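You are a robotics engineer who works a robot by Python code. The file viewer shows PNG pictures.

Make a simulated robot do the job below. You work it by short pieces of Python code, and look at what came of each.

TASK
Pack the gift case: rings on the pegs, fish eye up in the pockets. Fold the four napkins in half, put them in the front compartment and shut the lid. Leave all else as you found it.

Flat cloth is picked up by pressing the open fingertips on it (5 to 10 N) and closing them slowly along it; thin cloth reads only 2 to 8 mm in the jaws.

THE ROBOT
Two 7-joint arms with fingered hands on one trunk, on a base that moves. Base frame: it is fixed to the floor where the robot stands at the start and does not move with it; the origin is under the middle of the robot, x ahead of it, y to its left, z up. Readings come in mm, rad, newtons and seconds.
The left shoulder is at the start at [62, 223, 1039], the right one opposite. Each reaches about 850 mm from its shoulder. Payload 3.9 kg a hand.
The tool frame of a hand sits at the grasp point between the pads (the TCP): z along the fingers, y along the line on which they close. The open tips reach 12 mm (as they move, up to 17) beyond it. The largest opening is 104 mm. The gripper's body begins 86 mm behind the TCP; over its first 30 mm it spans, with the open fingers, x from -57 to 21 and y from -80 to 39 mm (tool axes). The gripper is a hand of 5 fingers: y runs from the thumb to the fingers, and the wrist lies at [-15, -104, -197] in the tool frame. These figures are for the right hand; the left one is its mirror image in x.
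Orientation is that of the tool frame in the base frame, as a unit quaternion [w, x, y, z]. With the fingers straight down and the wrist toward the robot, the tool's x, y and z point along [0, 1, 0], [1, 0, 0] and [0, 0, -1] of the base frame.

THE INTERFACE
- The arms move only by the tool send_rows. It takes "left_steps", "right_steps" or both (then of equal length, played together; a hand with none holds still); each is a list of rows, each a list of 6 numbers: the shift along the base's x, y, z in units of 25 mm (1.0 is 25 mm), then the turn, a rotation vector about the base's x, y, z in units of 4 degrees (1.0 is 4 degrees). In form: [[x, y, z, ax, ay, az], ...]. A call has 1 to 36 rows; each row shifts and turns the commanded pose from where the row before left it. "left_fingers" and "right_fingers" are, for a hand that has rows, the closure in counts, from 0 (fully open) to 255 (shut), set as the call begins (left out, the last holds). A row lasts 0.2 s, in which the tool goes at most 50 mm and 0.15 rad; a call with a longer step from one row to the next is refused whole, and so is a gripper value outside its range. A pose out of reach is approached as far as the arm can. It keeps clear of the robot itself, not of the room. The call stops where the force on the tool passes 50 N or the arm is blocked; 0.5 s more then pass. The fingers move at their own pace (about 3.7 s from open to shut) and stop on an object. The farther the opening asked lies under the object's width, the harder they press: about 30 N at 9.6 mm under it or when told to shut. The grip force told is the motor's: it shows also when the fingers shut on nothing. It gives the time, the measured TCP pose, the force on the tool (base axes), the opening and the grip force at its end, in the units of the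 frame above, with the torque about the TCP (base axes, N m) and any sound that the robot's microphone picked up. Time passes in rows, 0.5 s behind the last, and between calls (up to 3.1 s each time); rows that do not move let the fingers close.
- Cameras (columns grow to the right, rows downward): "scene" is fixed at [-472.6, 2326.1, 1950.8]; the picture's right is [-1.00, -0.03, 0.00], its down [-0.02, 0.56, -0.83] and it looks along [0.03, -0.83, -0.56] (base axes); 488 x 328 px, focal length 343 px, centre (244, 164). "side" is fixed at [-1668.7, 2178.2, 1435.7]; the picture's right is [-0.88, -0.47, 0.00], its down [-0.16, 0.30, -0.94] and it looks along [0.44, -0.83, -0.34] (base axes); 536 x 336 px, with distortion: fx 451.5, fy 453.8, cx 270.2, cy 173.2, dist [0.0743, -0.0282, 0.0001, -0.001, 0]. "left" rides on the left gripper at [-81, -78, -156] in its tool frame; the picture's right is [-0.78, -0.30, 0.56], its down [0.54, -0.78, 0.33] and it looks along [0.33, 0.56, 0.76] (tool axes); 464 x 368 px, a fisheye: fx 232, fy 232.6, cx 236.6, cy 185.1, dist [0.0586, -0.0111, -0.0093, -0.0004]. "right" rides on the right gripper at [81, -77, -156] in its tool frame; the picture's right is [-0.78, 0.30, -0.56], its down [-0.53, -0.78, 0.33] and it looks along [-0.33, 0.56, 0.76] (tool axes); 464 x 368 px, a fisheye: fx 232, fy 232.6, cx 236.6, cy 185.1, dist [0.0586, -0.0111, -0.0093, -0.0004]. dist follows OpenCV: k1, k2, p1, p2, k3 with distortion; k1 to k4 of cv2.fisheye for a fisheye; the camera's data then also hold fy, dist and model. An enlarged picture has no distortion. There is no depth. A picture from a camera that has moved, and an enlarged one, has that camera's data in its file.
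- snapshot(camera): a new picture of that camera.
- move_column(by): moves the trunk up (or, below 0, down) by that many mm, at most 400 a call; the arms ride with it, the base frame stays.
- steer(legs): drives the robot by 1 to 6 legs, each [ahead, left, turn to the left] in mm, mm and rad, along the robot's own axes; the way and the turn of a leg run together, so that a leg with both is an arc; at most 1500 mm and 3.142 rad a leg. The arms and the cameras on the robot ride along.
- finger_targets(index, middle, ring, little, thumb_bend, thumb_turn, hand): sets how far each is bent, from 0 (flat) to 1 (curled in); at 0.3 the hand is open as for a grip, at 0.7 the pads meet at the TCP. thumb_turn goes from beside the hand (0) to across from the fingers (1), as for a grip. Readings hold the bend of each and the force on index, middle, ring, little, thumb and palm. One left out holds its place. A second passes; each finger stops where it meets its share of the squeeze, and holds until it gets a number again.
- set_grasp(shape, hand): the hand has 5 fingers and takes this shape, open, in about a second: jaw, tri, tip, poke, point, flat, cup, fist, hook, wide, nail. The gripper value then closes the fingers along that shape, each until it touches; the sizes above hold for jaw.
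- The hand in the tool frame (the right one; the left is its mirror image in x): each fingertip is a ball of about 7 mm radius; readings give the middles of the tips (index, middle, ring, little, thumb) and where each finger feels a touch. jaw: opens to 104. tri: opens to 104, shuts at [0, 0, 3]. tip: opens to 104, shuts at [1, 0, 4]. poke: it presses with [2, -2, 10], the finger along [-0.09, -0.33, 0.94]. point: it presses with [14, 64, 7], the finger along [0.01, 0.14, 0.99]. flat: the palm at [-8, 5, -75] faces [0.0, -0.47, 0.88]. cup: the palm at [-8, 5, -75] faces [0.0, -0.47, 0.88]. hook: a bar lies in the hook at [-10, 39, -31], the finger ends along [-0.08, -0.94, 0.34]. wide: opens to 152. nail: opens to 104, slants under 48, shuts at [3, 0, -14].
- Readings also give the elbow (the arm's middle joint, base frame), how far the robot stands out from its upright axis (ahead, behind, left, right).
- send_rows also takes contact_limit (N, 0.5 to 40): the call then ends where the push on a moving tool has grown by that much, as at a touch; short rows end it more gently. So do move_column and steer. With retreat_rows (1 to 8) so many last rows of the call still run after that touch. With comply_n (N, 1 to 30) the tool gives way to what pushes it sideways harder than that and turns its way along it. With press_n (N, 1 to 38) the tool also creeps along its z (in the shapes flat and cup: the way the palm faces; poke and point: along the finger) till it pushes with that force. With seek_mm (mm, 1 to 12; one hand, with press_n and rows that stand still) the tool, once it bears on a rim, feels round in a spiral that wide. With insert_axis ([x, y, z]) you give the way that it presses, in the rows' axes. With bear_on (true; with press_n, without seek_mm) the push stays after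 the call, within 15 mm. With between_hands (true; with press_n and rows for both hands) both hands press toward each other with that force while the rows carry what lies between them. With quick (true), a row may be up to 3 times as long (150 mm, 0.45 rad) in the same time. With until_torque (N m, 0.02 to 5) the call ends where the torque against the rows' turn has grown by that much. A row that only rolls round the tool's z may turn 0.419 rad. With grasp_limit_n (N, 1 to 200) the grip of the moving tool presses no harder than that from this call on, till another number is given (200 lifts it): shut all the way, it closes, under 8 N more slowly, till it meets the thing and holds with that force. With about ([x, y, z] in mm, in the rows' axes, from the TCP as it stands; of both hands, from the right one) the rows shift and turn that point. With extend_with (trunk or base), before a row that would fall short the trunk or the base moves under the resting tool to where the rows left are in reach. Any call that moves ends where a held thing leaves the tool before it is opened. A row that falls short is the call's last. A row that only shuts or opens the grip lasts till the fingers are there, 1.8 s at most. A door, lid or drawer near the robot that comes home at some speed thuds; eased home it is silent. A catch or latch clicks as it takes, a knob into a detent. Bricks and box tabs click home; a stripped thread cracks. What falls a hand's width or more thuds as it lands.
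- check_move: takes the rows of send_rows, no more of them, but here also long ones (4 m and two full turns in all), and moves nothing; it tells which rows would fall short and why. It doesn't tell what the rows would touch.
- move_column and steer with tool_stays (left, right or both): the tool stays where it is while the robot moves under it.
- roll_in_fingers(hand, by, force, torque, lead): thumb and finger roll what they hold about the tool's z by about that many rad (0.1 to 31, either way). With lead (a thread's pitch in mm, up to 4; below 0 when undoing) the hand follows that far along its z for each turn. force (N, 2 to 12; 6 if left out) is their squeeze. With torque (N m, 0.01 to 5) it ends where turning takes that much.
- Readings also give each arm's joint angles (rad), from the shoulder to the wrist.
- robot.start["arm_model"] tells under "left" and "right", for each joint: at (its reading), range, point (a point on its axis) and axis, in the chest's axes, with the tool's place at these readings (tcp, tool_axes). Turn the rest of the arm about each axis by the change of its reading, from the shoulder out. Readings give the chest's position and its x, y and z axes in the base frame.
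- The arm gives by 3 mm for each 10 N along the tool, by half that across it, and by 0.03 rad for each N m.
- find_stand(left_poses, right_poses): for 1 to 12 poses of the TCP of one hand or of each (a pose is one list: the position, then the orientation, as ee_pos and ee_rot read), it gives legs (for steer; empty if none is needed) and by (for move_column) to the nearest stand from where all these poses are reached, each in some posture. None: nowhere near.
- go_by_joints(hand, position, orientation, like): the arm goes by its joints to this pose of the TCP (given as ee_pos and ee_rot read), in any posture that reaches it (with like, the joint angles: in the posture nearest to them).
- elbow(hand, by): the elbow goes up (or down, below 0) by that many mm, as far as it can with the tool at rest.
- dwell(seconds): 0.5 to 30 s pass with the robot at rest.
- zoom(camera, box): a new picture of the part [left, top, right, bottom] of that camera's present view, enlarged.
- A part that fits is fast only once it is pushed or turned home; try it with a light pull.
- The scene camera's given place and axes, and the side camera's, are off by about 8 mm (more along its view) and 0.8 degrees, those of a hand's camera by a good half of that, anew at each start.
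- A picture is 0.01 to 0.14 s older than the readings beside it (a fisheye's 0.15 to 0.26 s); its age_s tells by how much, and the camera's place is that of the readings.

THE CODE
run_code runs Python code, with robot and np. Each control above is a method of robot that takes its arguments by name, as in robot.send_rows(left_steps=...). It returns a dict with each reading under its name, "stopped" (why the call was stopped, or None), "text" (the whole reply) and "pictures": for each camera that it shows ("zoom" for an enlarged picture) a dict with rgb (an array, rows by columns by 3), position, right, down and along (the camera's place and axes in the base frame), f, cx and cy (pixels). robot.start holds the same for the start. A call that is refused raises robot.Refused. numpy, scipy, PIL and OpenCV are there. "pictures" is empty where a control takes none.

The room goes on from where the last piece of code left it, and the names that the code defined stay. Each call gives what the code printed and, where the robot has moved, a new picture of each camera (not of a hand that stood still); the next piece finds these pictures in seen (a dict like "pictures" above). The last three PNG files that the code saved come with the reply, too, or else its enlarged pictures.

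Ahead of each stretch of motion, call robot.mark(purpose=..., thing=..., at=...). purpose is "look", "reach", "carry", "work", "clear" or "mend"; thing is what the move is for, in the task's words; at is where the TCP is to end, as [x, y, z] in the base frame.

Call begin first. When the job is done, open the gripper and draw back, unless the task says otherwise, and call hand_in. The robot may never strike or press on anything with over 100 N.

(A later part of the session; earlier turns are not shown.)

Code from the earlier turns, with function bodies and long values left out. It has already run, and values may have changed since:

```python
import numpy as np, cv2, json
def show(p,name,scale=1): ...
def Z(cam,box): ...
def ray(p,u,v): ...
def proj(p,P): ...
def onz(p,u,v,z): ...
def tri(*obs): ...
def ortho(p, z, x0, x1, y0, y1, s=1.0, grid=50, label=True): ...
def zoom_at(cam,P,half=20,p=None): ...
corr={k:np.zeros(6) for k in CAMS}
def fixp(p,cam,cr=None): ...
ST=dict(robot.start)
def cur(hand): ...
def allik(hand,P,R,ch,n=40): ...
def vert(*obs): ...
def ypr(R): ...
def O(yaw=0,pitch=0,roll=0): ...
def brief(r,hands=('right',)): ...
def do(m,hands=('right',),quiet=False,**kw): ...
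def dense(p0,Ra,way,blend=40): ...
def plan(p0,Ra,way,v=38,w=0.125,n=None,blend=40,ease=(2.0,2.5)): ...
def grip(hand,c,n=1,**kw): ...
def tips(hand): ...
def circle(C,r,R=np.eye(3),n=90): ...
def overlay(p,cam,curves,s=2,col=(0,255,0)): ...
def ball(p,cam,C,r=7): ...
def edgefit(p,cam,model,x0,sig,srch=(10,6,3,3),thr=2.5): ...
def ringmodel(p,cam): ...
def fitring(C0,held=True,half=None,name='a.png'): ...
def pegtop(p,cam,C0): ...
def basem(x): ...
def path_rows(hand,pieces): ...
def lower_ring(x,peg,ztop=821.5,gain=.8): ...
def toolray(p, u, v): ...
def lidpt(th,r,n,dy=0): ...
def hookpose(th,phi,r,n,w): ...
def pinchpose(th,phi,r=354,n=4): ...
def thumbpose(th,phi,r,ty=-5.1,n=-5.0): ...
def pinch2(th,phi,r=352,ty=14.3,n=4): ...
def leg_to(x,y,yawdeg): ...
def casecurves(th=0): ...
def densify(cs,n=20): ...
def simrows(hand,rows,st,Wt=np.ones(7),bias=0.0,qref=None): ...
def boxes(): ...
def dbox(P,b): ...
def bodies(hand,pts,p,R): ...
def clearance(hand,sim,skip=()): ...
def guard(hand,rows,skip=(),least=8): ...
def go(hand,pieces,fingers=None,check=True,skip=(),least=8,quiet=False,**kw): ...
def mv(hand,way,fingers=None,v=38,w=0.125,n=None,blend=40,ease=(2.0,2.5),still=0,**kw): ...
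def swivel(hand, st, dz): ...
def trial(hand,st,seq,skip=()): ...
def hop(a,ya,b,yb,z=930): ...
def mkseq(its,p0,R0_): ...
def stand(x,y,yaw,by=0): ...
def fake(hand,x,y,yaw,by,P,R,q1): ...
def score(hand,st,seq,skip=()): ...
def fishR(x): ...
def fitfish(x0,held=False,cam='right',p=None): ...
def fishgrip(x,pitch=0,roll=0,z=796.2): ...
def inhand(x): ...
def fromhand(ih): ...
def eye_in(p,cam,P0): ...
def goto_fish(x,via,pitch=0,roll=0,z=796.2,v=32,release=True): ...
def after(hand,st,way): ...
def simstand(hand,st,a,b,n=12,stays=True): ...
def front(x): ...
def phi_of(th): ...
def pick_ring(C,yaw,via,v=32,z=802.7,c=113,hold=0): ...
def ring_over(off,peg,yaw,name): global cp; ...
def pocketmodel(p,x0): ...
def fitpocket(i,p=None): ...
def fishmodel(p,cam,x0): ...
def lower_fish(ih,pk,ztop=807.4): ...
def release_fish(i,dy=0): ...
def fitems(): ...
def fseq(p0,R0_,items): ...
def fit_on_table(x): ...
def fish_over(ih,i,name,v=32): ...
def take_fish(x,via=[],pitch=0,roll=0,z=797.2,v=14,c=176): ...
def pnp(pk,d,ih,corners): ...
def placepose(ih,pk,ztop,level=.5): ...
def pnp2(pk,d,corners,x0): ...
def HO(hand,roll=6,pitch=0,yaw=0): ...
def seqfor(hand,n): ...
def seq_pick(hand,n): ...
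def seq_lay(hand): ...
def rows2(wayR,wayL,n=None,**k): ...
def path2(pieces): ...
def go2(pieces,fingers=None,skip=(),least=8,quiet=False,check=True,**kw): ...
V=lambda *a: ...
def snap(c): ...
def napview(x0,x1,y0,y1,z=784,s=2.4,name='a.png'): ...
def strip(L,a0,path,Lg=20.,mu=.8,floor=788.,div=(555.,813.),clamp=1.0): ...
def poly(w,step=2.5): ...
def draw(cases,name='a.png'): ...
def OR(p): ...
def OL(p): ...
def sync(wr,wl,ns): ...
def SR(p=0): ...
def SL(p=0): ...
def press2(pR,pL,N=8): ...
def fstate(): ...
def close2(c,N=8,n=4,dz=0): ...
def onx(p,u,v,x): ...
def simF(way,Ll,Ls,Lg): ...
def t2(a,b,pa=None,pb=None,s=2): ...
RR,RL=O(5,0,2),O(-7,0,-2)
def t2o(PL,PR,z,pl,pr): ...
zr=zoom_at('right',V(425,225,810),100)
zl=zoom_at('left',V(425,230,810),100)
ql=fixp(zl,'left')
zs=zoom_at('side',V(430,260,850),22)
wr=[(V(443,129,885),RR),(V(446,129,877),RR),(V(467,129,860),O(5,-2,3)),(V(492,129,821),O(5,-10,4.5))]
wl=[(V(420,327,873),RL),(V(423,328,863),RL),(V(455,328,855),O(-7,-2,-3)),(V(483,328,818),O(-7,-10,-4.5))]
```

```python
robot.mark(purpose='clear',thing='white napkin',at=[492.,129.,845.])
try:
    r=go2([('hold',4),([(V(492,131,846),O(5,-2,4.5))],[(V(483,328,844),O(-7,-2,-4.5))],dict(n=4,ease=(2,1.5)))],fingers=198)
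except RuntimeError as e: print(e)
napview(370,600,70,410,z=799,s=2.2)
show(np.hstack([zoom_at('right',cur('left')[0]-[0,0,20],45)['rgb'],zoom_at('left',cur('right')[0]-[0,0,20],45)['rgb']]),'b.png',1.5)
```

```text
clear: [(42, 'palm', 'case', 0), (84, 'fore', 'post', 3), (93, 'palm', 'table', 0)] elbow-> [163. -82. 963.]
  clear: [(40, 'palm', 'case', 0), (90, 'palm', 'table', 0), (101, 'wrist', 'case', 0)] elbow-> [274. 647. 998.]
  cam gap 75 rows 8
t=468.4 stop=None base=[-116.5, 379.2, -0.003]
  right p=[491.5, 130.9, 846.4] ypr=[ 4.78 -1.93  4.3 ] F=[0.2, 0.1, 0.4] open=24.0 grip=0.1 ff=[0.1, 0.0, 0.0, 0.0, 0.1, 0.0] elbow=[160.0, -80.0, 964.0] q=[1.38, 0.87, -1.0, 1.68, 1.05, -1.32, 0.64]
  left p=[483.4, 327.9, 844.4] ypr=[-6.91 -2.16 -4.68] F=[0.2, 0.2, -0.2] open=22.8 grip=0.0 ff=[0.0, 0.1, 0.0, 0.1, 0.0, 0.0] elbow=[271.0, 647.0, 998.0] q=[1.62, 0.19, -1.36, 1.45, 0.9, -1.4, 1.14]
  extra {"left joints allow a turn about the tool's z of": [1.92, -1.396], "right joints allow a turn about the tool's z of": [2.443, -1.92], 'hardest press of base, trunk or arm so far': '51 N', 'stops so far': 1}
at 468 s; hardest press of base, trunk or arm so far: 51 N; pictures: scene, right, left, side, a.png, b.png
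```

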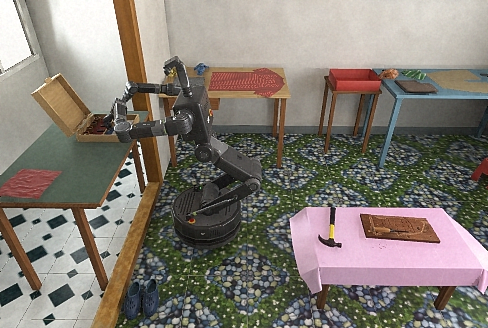

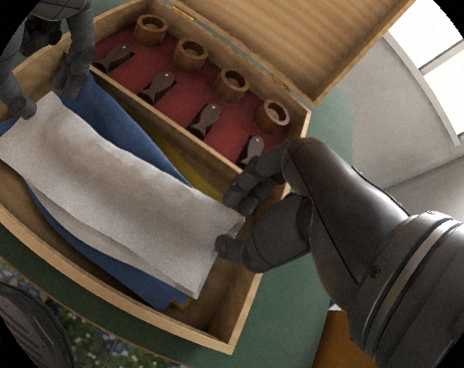

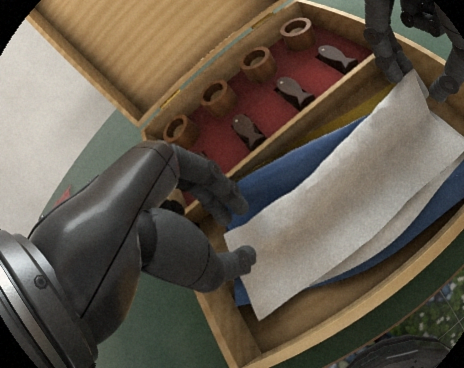

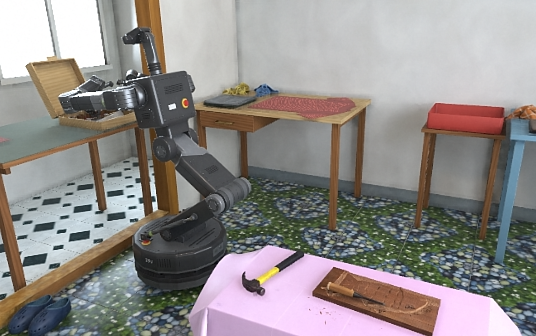

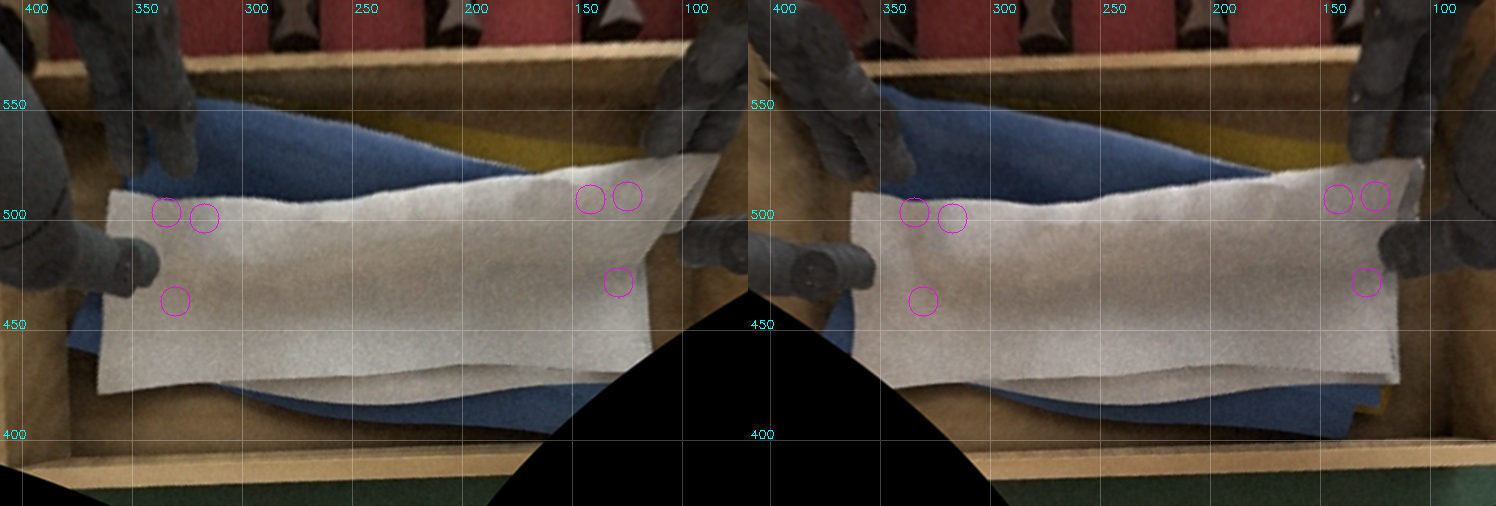

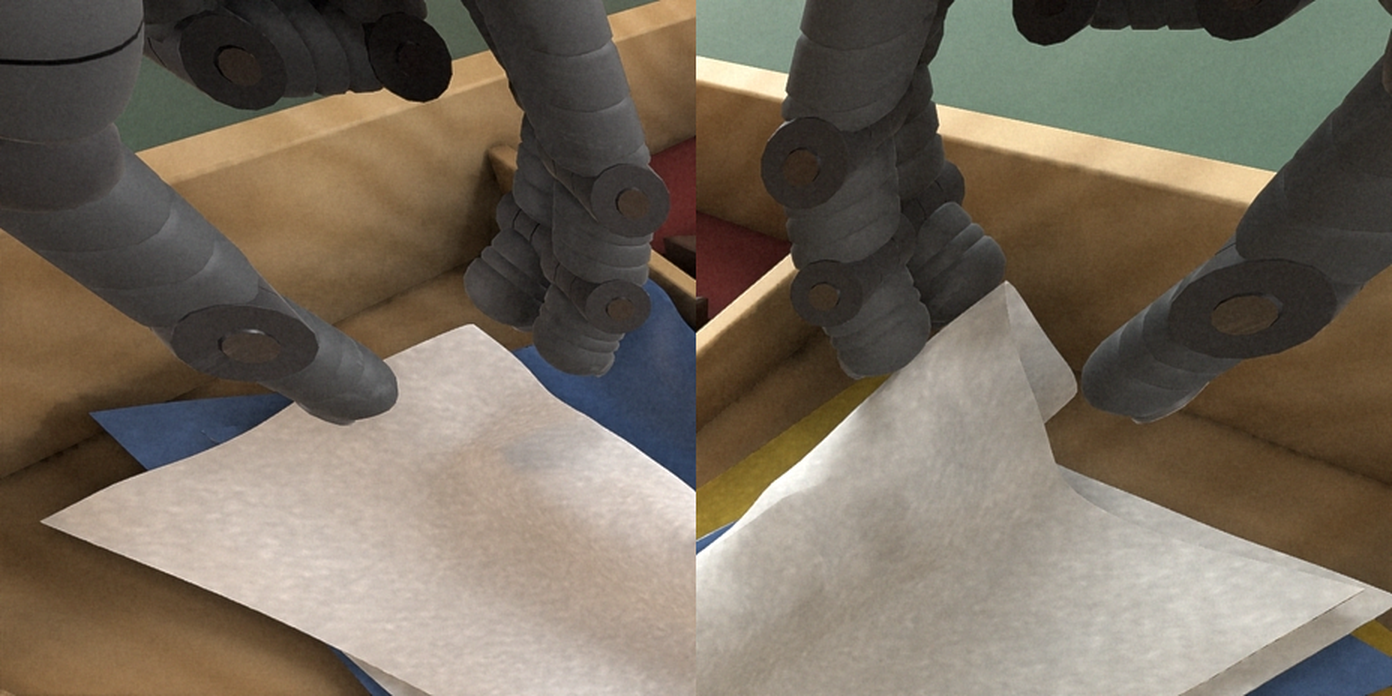

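```python
import time
from PIL import Image
pl=snap('left'); pr=snap('right')
im=np.hstack([pl['rgb'],pr['rgb']])
Image.fromarray(im).resize((im.shape[1]*2,im.shape[0]*2),Image.LANCZOS).save('a.png')
z1=zoom_at('scene',V(470,240,810),half=34)
z2=zoom_at('side',V(470,240,810),half=34)
show(z1,'b.png'); show(z2,'c.png')
print(fstate())
print(tips('left'),tips('right'))
```

```text
right p [491.5, 130.9, 846.4] F [0.2, 0.1, 0.4] meanF [0.64, 0.41, 2.24] open 24.0 grip 0.1 tips [[8.9, 18.6, 4.6], [-8.1, 18.7, 3.5], [-0.5, -19.8, 3.7]]
  left p [483.4, 327.9, 844.4] F [0.2, 0.2, -0.2] meanF [2.01, -0.46, 3.16] open 22.8 grip 0.0 tips [[-8.4, 18.4, 4.1], [9.1, 19.2, 4.0], [0.0, -20.4, 2.4]]
None
[[500.48 317.06 840.31]
 [503.32 334.29 838.95]
 [482.23 357.69 896.49]
 [482.1  369.24 904.14]
 [463.05 330.17 842.78]] [[509.13 141.62 841.86]
 [510.64 124.66 841.68]
 [489.08 102.31 900.12]
 [489.87  90.28 905.64]
 [471.67 129.02 843.34]]
at 468 s; hardest press of base, trunk or arm so far: 51 N; pictures: a.png, b.png, c.png
```

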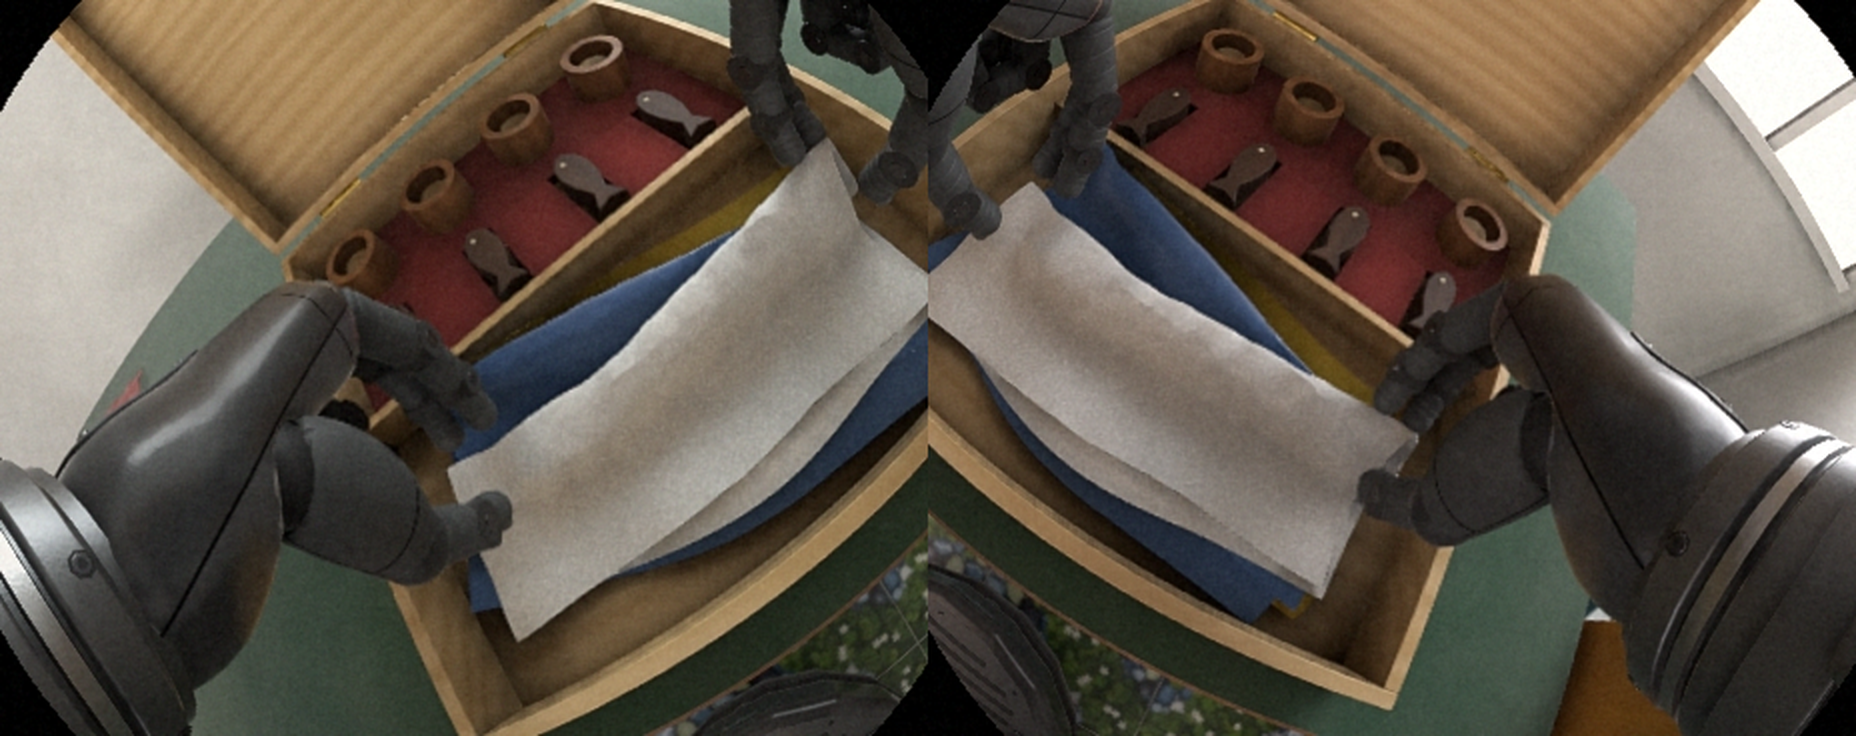

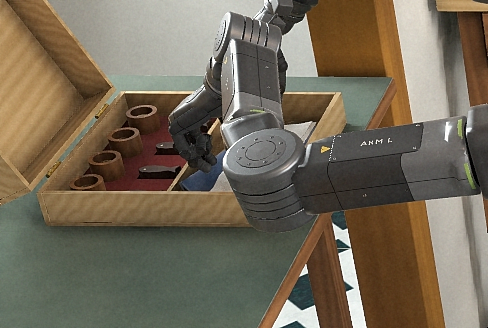

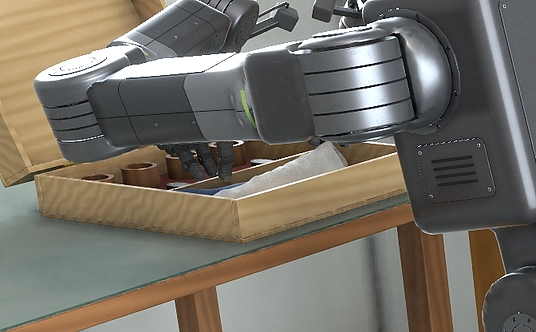

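```python
a=Z('left',[330,30,464,140]); show(a,'a.png',2)
b=Z('right',[0,50,130,150]); show(b,'b.png',2)
c=Z('right',[150,160,300,320]); show(c,'c.png',2)
```

```text
at 468 s; hardest press of base, trunk or arm so far: 51 N; pictures: a.png, b.png, c.png
```

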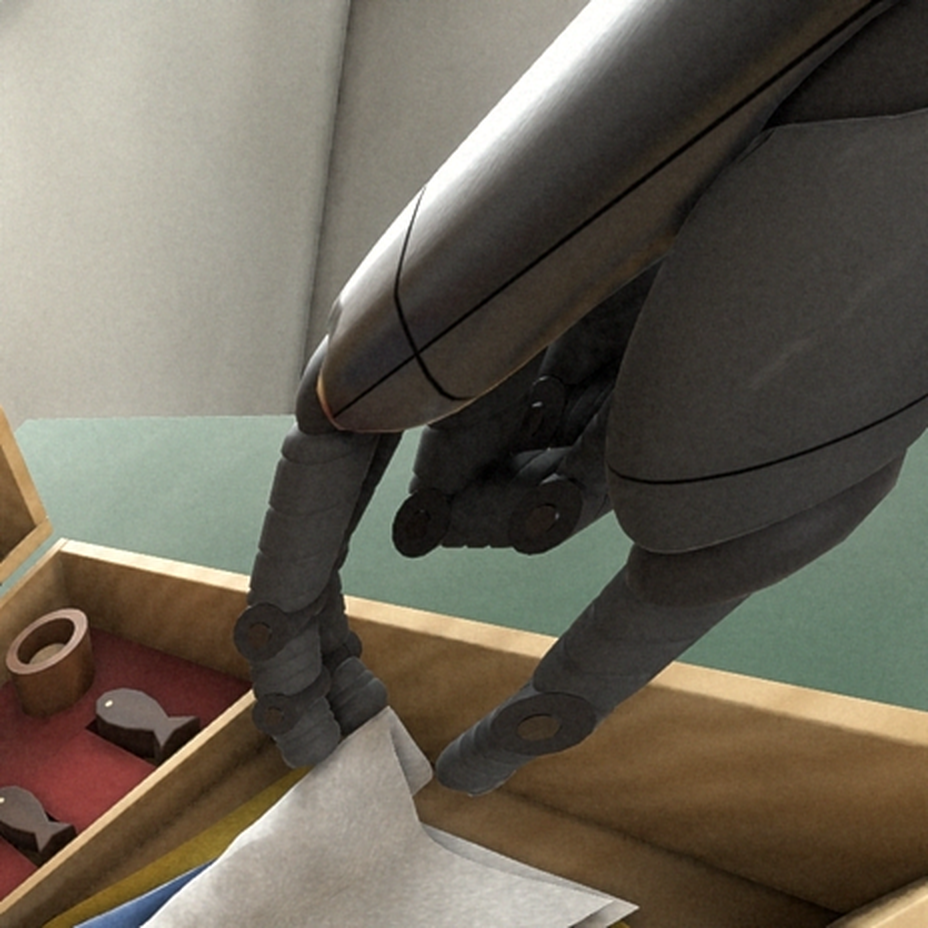

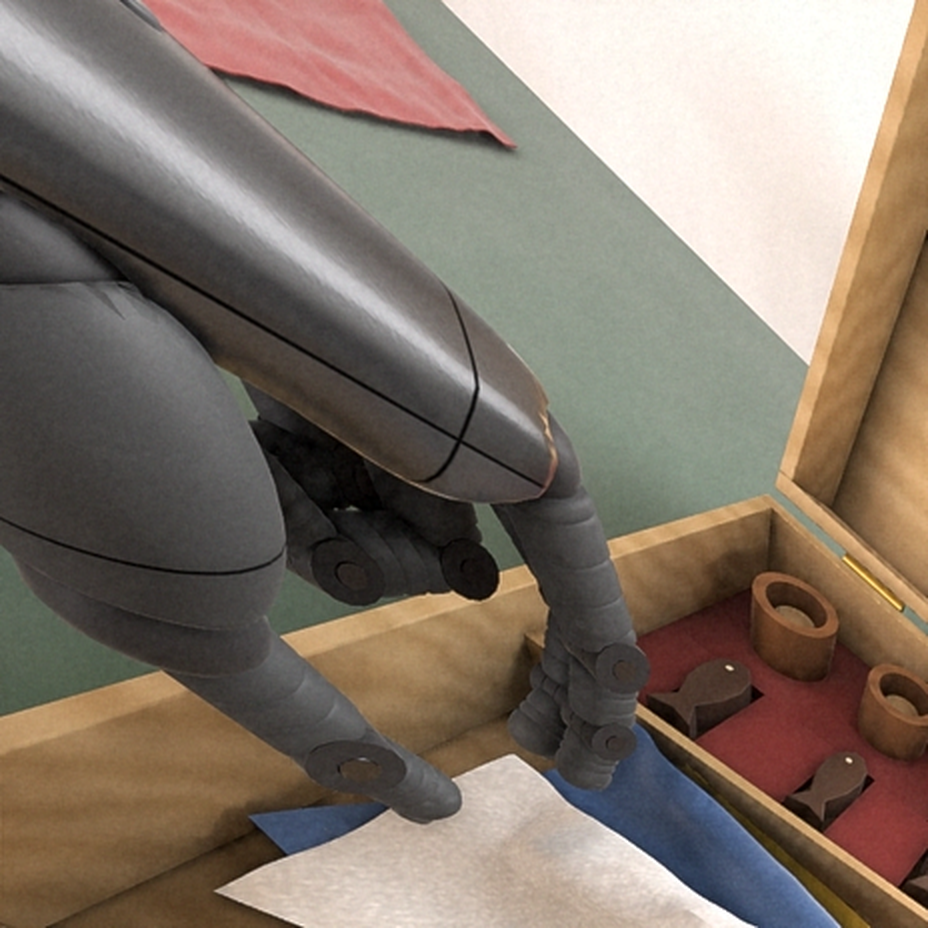

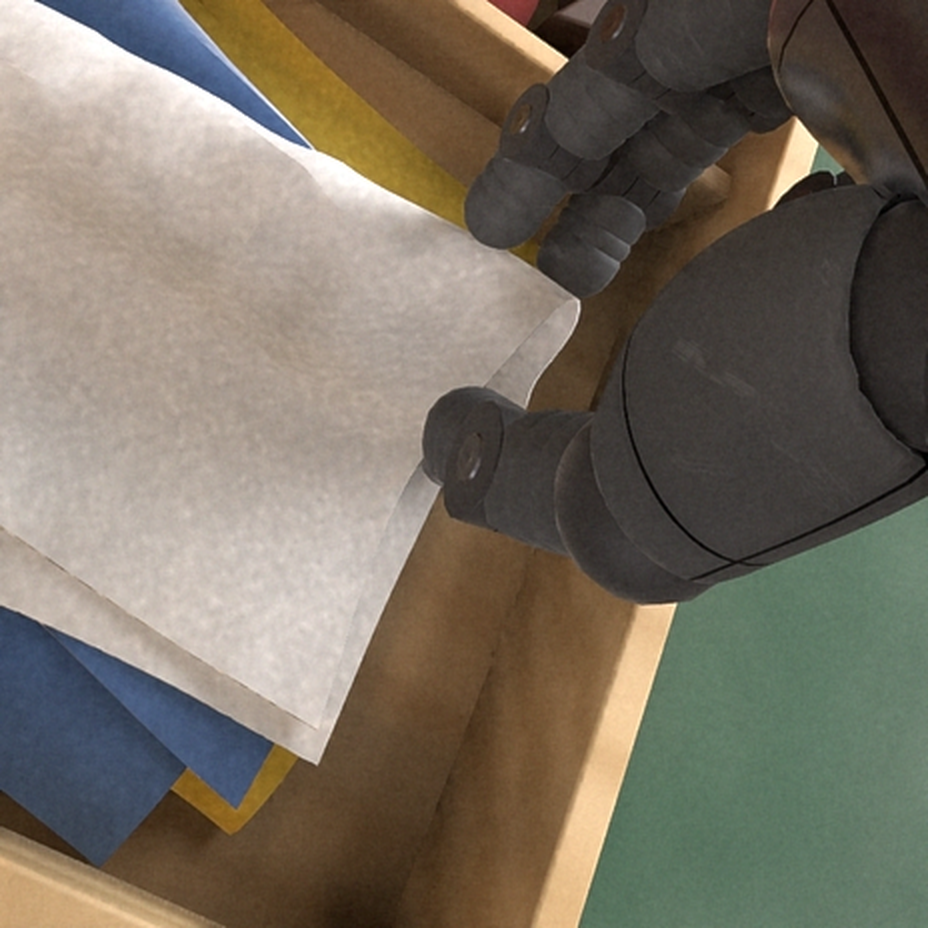

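```python
print(tri((a,388/2,706/2),(c,578/2,300/2)))
print(tri((a,638/2,908/2),(c,318/2,765/2)))
d=Z('left',[200,200,300,330]); show(d,'a.png',2)
print(ST['right_bend'],ST['left_bend'])
```

```text
(array([488.81, 137.51, 869.09]), [2.8, 2.8])
(array([421.65, 130.46, 833.08]), [6.2, 6.2])
[0.61, 0.61, 0.95, 0.96, 0.61, 1.0] [0.6, 0.61, 0.95, 0.96, 0.61, 1.0]
at 468 s; hardest press of base, trunk or arm so far: 51 N; pictures: a.png
```

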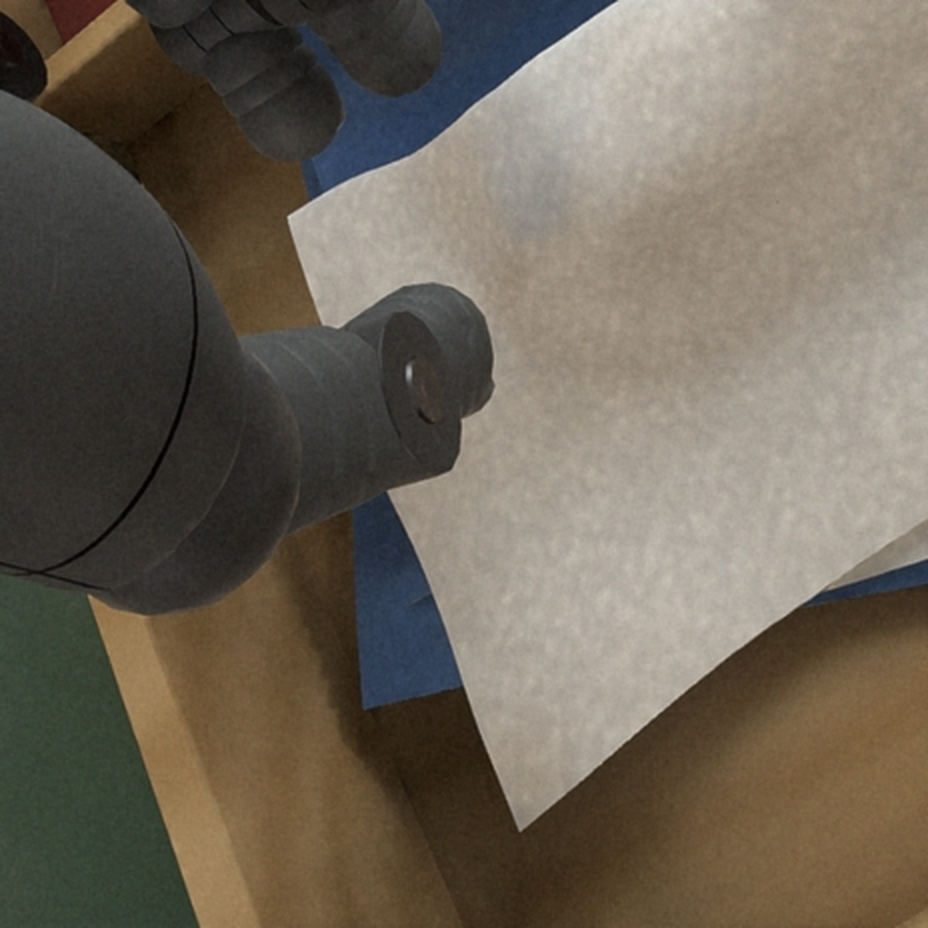

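```python
def ony(p,u,v,y):
    o=np.array(p['position'],float); d=ray(p,u,v)
    if isinstance(d,tuple): o,d=d
    return o+d*(y-o[1])/d[1]
for y in (105,112,120):
    print(y,'tip',ony(a,388/2,706/2,y),ony(c,578/2,300/2,y),'corner',ony(a,638/2,908/2,y),ony(c,318/2,765/2,y),'low',ony(a,432/2,775/2,y),ony(a,418/2,822/2,y))
print(a['position'],c['position'])
# check of the cameras against the other hand's tips
for P in tips('right')[[0,1,4]]: print('R tip in a',np.array(proj(a,P))*2,' in c',np.array(proj(c,P))*2)
```

```text
105 tip [506.6 105.  832.7] [535.35 105.   790.18] corner [417.67 105.   799.63] [433.06 105.   764.11] low [484.11 105.   814.16] [480.57 105.   792.54]
112 tip [502.2  112.   840.29] [525.91 112.   807.38] corner [417.08 112.   808.63] [431.6  112.   783.34] low [480.68 112.   822.54] [477.29 112.   801.84]
120 tip [497.18 120.   848.96] [515.13 120.   827.04] corner [416.41 120.   818.91] [429.93 120.   805.32] low [476.76 120.   832.12] [473.54 120.   812.48]
[ 403.9  268.6 1010. ] [ 414.3  194.8 1010.8]
R tip in a [287.28 757.01]  in c [510.86 239.7 ]
R tip in a [329.57 720.65]  in c [591.35 287.13]
R tip in a [434.79 774.84]  in c [484.65 476.6 ]
at 468 s; hardest press of base, trunk or arm so far: 51 N; pictures: none, as the robot has not moved
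```

```python
qa,qc=fixp(a,'left'),fixp(c,'right')
for P in tips('right')[[0,1,4]]: print('R tip in a',np.array(proj(qa,P))*2,' in c',np.array(proj(qc,P))*2)
print(tri((qa,388/2,706/2),(qc,578/2,300/2)))
print(tri((qa,638/2,908/2),(qc,318/2,765/2)))
print(tri((qa,418/2,822/2),(qc,440/2,485/2)))
qb,qd=fixp(b,'right'),fixp(d,'left')
print('left fold end',tri((qb,515/2,755/2),(qd,288/2,217/2)))
print('left corner',tri((qb,215/2,890/2),(qd,520/2,831/2)))
```

```text
R tip in a [316.35 745.82]  in c [501.03 212.63]
R tip in a [362.13 706.33]  in c [579.68 259.93]
R tip in a [483.07 761.67]  in c [473.85 440.59]
(array([504.67, 121.59, 841.18]), [0.5, 0.5])
(array([425.66, 113.86, 800.26]), [0.1, 0.1])
(array([482.81, 112.51, 792.  ]), [3.5, 3.5])
left fold end (array([509.36, 356.37, 805.8 ]), [0.1, 0.1])
left corner (array([421.04, 368.65, 792.2 ]), [0.2, 0.2])
at 468 s; hardest press of base, trunk or arm so far: 51 N; pictures: none, as the robot has not moved
```

```python
robot.mark(purpose='work',thing='white napkin (lay the fold flat)',at=[527,129,825])
r=mv('right',[(V(513,130,841),O(5,4,3)),(V(527,129,825),O(5,10,2))],v=12,blend=12,still=2)
print(tips('right')[[0,1,4]])
a=Z('left',[310,20,464,174]); show(a,'a.png',2)
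c=Z('right',[20,110,330,368]); show(c,'b.png',2)
```

```text
clear: [(53, 'palm', 'case', 5), (84, 'wrist', 'case', 5), (91, 'fore', 'post', 0)] elbow-> [154. -83. 943.]
t=470.1 stop=None base=[-116.5, 379.2, -0.003]
  right p=[527.1, 129.0, 824.6] ypr=[ 5.1  10.01  2.16] F=[-0.3, 0.2, 0.4] open=24.0 grip=0.0 ff=[0.0, 0.1, 0.0, 0.0, 0.0, 0.0] elbow=[150.0, -81.0, 944.0] q=[1.28, 0.87, -1.0, 1.69, 0.82, -1.09, 0.69]
  extra {'left_mean force': [0.24, 0.29, -0.2], 'right_mean force': [-0.19, 0.16, 0.51], "right joints allow a turn about the tool's z of": [2.793, -2.094], 'hardest press of base, trunk or arm so far': '51 N', 'stops so far': 1}
[[545.28 139.73 823.64]
 [546.81 122.77 824.1 ]
 [508.35 126.96 817.5 ]]
at 470 s; hardest press of base, trunk or arm so far: 51 N; pictures: scene, right, side, a.png, b.png
```

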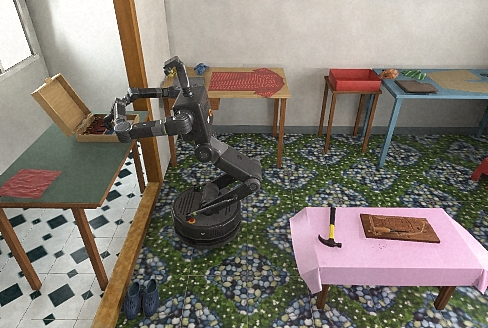

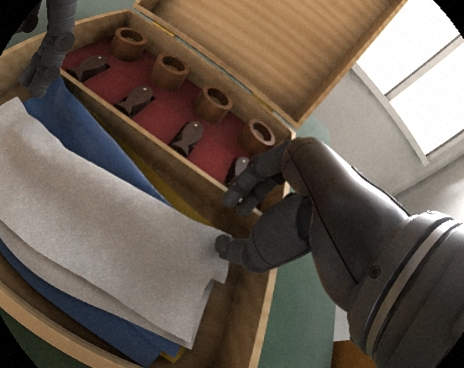

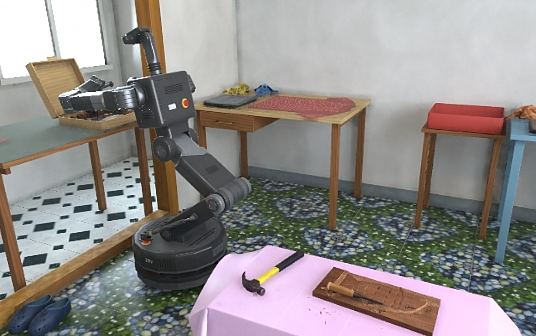

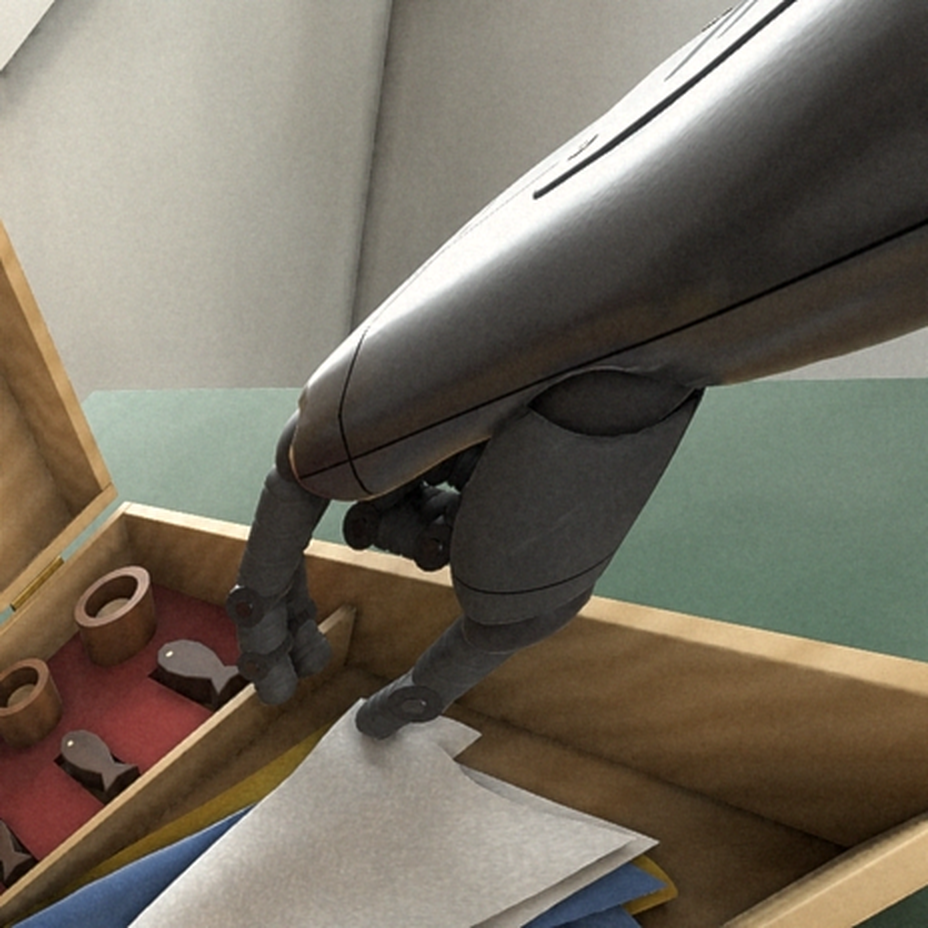

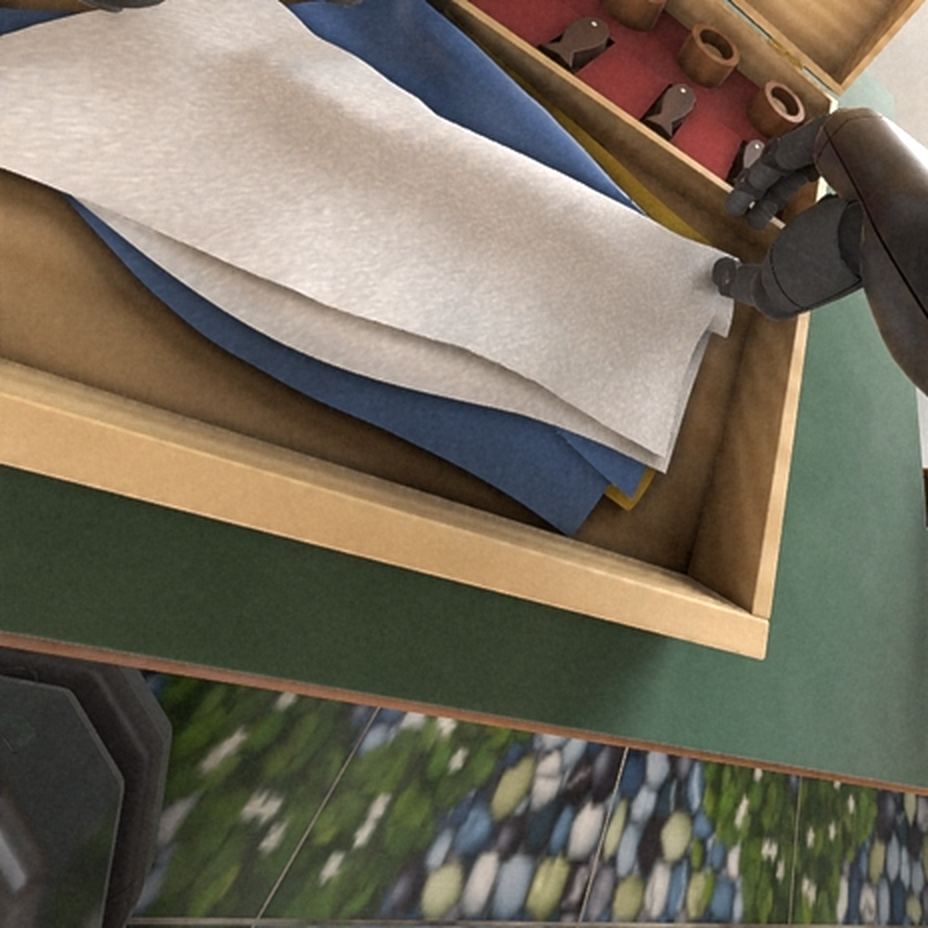

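```python
a=Z('left',[350,115,440,185]); show(a,'a.png',2)
c=Z('right',[165,220,255,360]); show(c,'b.png',2)
```

```text
at 470 s; hardest press of base, trunk or arm so far: 51 N; pictures: a.png, b.png
```

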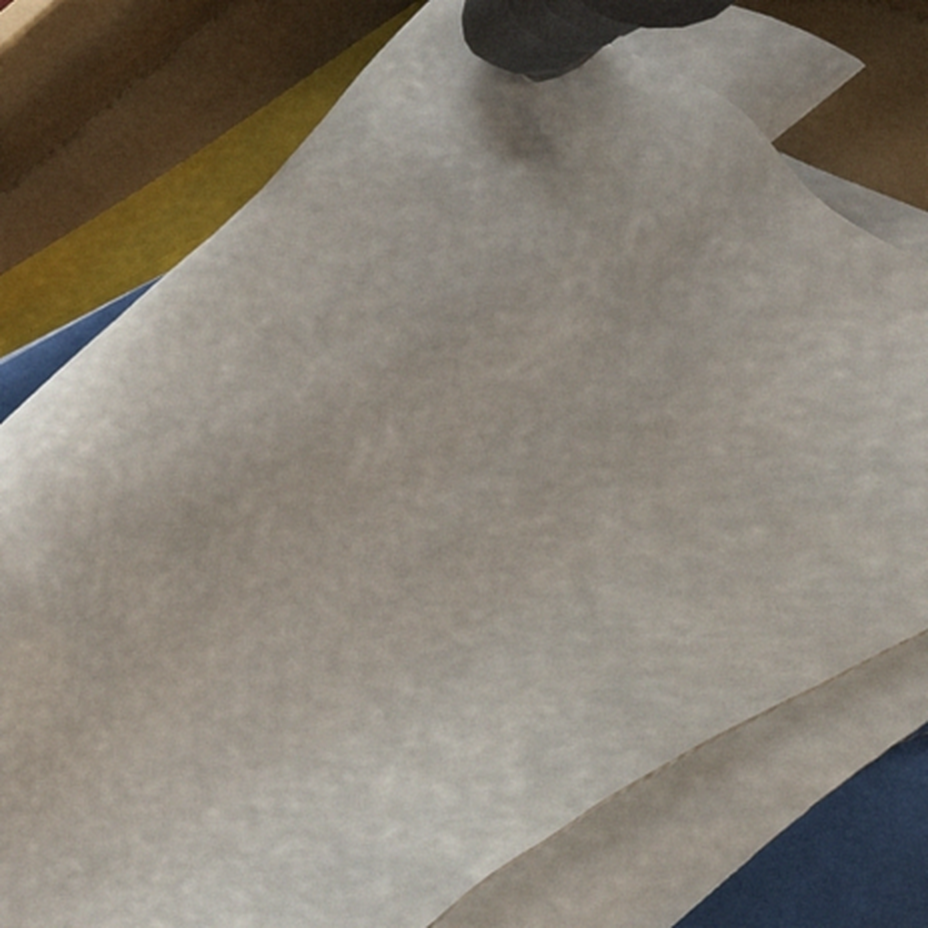

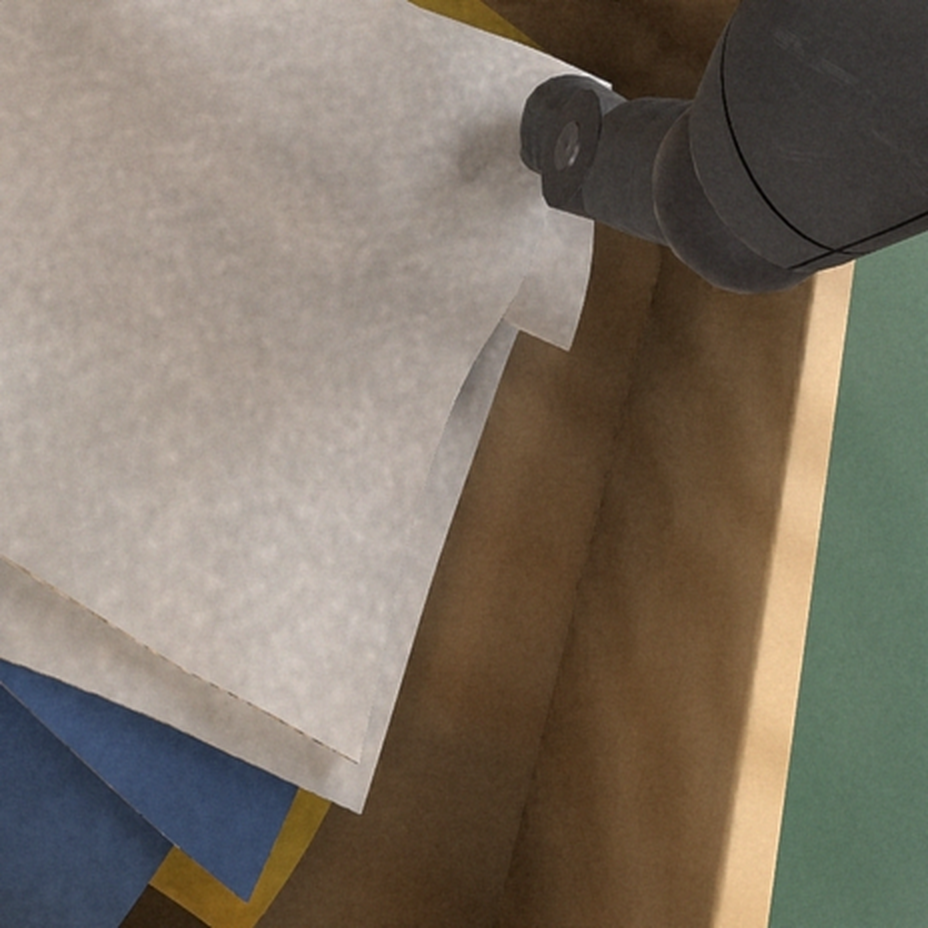

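```python
pl=snap('left'); pr=snap('right')
ql,qr=fixp(pl,'left'),fixp(pr,'right')
i1=ortho(ql,805,370,580,70,400,s=2.8,grid=25); i2=ortho(qr,805,370,580,70,400,s=2.8,grid=25)
Image.fromarray(np.hstack([np.array(i1),np.array(i2)])).save('a.png')
qa,qc=fixp(a,'left'),fixp(c,'right')
print('V corner',tri((qa,864/2,66/2),(qc,569/2,350/2)))
```

```text
V corner (array([484.67, 108.34, 803.53]), [0.1, 0.1])
at 470 s; hardest press of base, trunk or arm so far: 51 N; pictures: a.png
```

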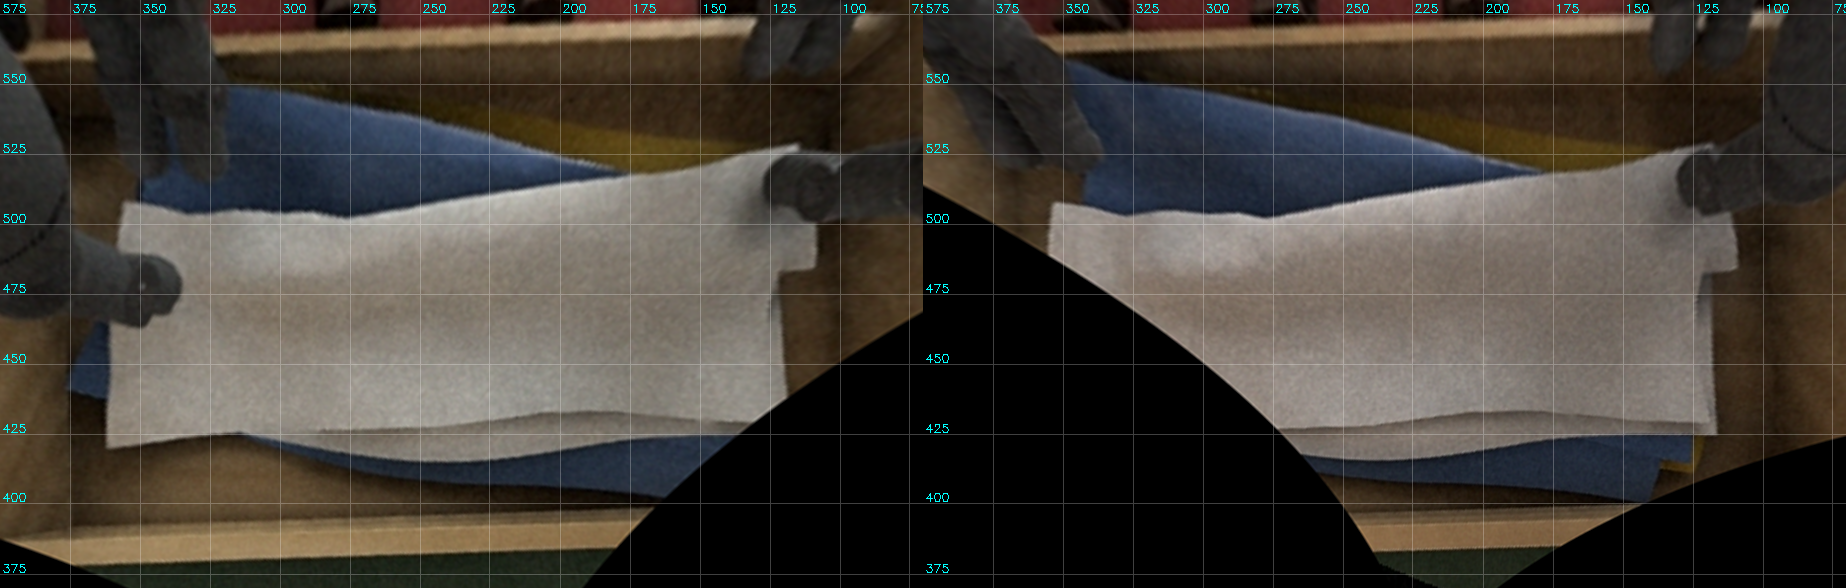

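```python
from scipy import ndimage as ndi
def zreg(cam,x0,x1,y0,y1,z=805,pic=None,pad=6):
    p=fixp(pic or snap(cam),cam)
    P=np.array([[x,y,zz] for x in(x0,(x0+x1)/2,x1) for y in(y0,(y0+y1)/2,y1) for zz in(z-12,z+18)],float)
    uv=proj(p,P); lo=np.maximum(uv.min(0)-pad,0); hi=np.minimum(uv.max(0)+pad,[463,367])
    return fixp(Z(cam,[int(lo[0]),int(lo[1]),int(hi[0]),int(hi[1])]),cam)
def sweep(qa,qb,x0,x1,y0,y1,zs,s=2.5,win=5.0):
    sc=[]
    def hp(im):
        g=im.astype(np.float32).mean(2); g=np.log(g+8)
        return ndi.gaussian_filter(g,0.9)-ndi.gaussian_filter(g,5)
    for z in zs:
        A=hp(ortho(qa,z,x0,x1,y0,y1,s,0)); B=hp(ortho(qb,z,x0,x1,y0,y1,s,0))
        A=np.clip(A,-.03,.03);B=np.clip(B,-.03,.03)
        G=lambda I: ndi.gaussian_filter(I,win*s)
        sc.append(G(A*B)/np.sqrt(G(A*A)*G(B*B)+1e-12))
    sc=np.array(sc); k=sc.argmax(0)
    return np.array(zs)[k],sc.max(0)
def hmap(x0,x1,y0,y1,zs=np.arange(784,836,1.0),s=2.5,dx=10,dy=10,win=4.0,show_=True):
    qa=zreg('left',x0,x1,y0,y1); qb=zreg('right',x0,x1,y0,y1)
    H,C=sweep(qa,qb,x0,x1,y0,y1,zs,s,win)
    ys=np.arange(y1-5,y0,-dy)
    print('  x\\y '+' '.join('%4d '%y for y in ys))
    for x in np.arange(x1-5,x0,-dx):
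        print('%5d '%x+' '.join(('%4d%s'%(H[int((x1-x)*s),int((y1-y)*s)],' ' if C[int((x1-x)*s),int((y1-y)*s)]>0.45 else '?')) for y in ys))
    return qa,qb,H,C
r1=hmap(400,540,110,200)
r2=hmap(400,540,200,290)
r3=hmap(400,540,280,370)
```

```text
x\y  195   185   175   165   155   145   135   125   115 
  535  803   800   797   796   795   794?  802?  798?  801?
  525  805   803   800?  806?  804   804   809   810   823?
  515  811   812   811   811   810   811   814   816   793?
  505  814   814   814   813   813   811   808   812?  797?
  495  813   812   810   809   809   809   807   807   808 
  485  802?  807?  804?  806   806   806   805   805   805 
  475  796?  796?  796   796   797   797   798   798   795 
  465  793   793   793   793   794   795   796   796   795 
  455  793   793   793   793   794   795   796   797   796 
  445  797   797   797   797   796   797   798   799   798 
  435  800   801   799   784   798   799   800   801   799 
  425  801   805   806   803   798   799   794   798   800 
  415  795   796   797   796   795   794   793   793   794 
  405  784   784   784   784   784   784   792   788   784?
  x\y  285   275   265   255   245   235   225   215   205 
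  535  817   814   811   809   805   800   800   799   797 
  525  831   828   823   819   819   817   815   814   811 
  515  789   835?  831?  835?  831   829   829   827   822 
  505  800   805   810   811   812   813   813   814   814 
  495  814   812   813   815   815   815   816   815   814 
  485  811   812   811   811?  812   811   812   811?  803?
  475  828?  804?  802?  801?  801?  797?  797?  796?  796?
  465  795?  795?  795   794   794   793   793   793   792 
  455  792   793   793   794   794   793   793   793   793 
  445  792   794   795   795   796   796   796   796   796 
  435  794   796   798   799   799   799   799   801   801 
  425  786   796   815   816   808   810   808   810   811 
  415  784   784   784   784   784   812   810   808   805 
  405  784   784   784   784   784   784   803   790   784 
  x\y  365   355   345   335   325   315   305   295   285 
  535  792?  834?  823?  784?  825?  798?  820   818   817 
  525  823?  815?  785?  787?  790?  835?  833?  828   832 
  515  831?  784   791   796   797?  789   793   784   789 
  505  801   802   798   798   802   804   804   805   801 
  495  801?  801   799?  818   822   806   806   806   810 
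  485  794?  815?  818?  801?  828?  807   808   809   811 
  475  814?  796?  820?  824?  798?  803?  818?  809   809?
  465  796?  835?  803?  796?  835   793   793?  794?  794?
  455  795?  796?  795   793   791   791   790   791   792 
  445  809?  785?  793?  792   790   789   789   790   792 
  435  784?  785?  793?  791?  790   789   789   791   794 
  425  789?  816?  806?  784?  797?  784   784   784   786 
  415  790?  809?  784?  791?  807?  784   784   784   784 
  405  784?  784?  790?  804?  784?  788?  784?  784   784
at 470 s; hardest press of base, trunk or arm so far: 51 N; pictures: 972_zoom.png, 974_zoom.png, 976_zoom.png
```

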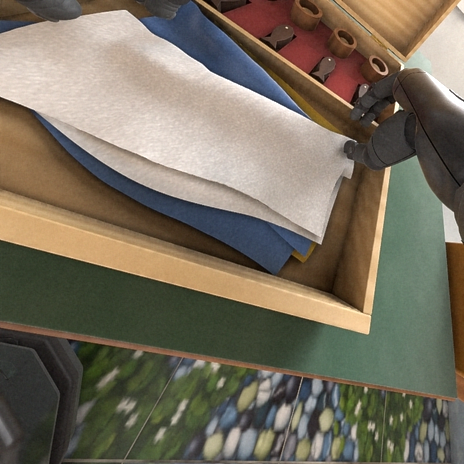

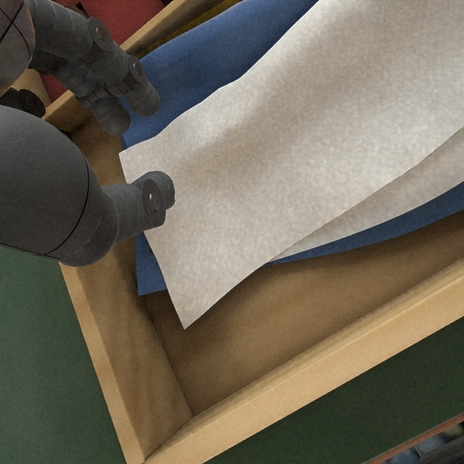

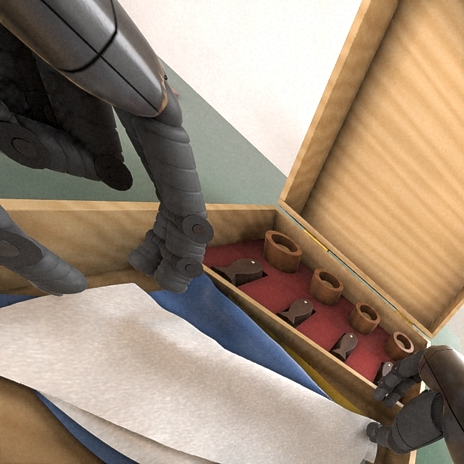

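```python
ps=snap('scene')
zs_=Z('scene',[0,100,190,228]); show(zs_,'a.png',2)
q=fixp(zs_,'scene') if 'scene' in corr else zs_
show(ortho(q,780,250,1000,0,1100,s=1.2,grid=50),'b.png')
zf=Z('scene',[100,140,400,328]); qf=fixp(zf,'scene') if 'scene' in corr else zf
show(ortho(qf,0,-1000,500,-200,1300,s=0.7,grid=100),'c.png')
print(corr.keys(), ST['stands out'], ST['chest position'])
```

```text
dict_keys(['left', 'right', 'scene', 'side']) [700.0, 430.0, 330.0, 540.0] [-88.5, 381.2, 1044.4]
at 470 s; hardest press of base, trunk or arm so far: 51 N; pictures: a.png, b.png, c.png
```

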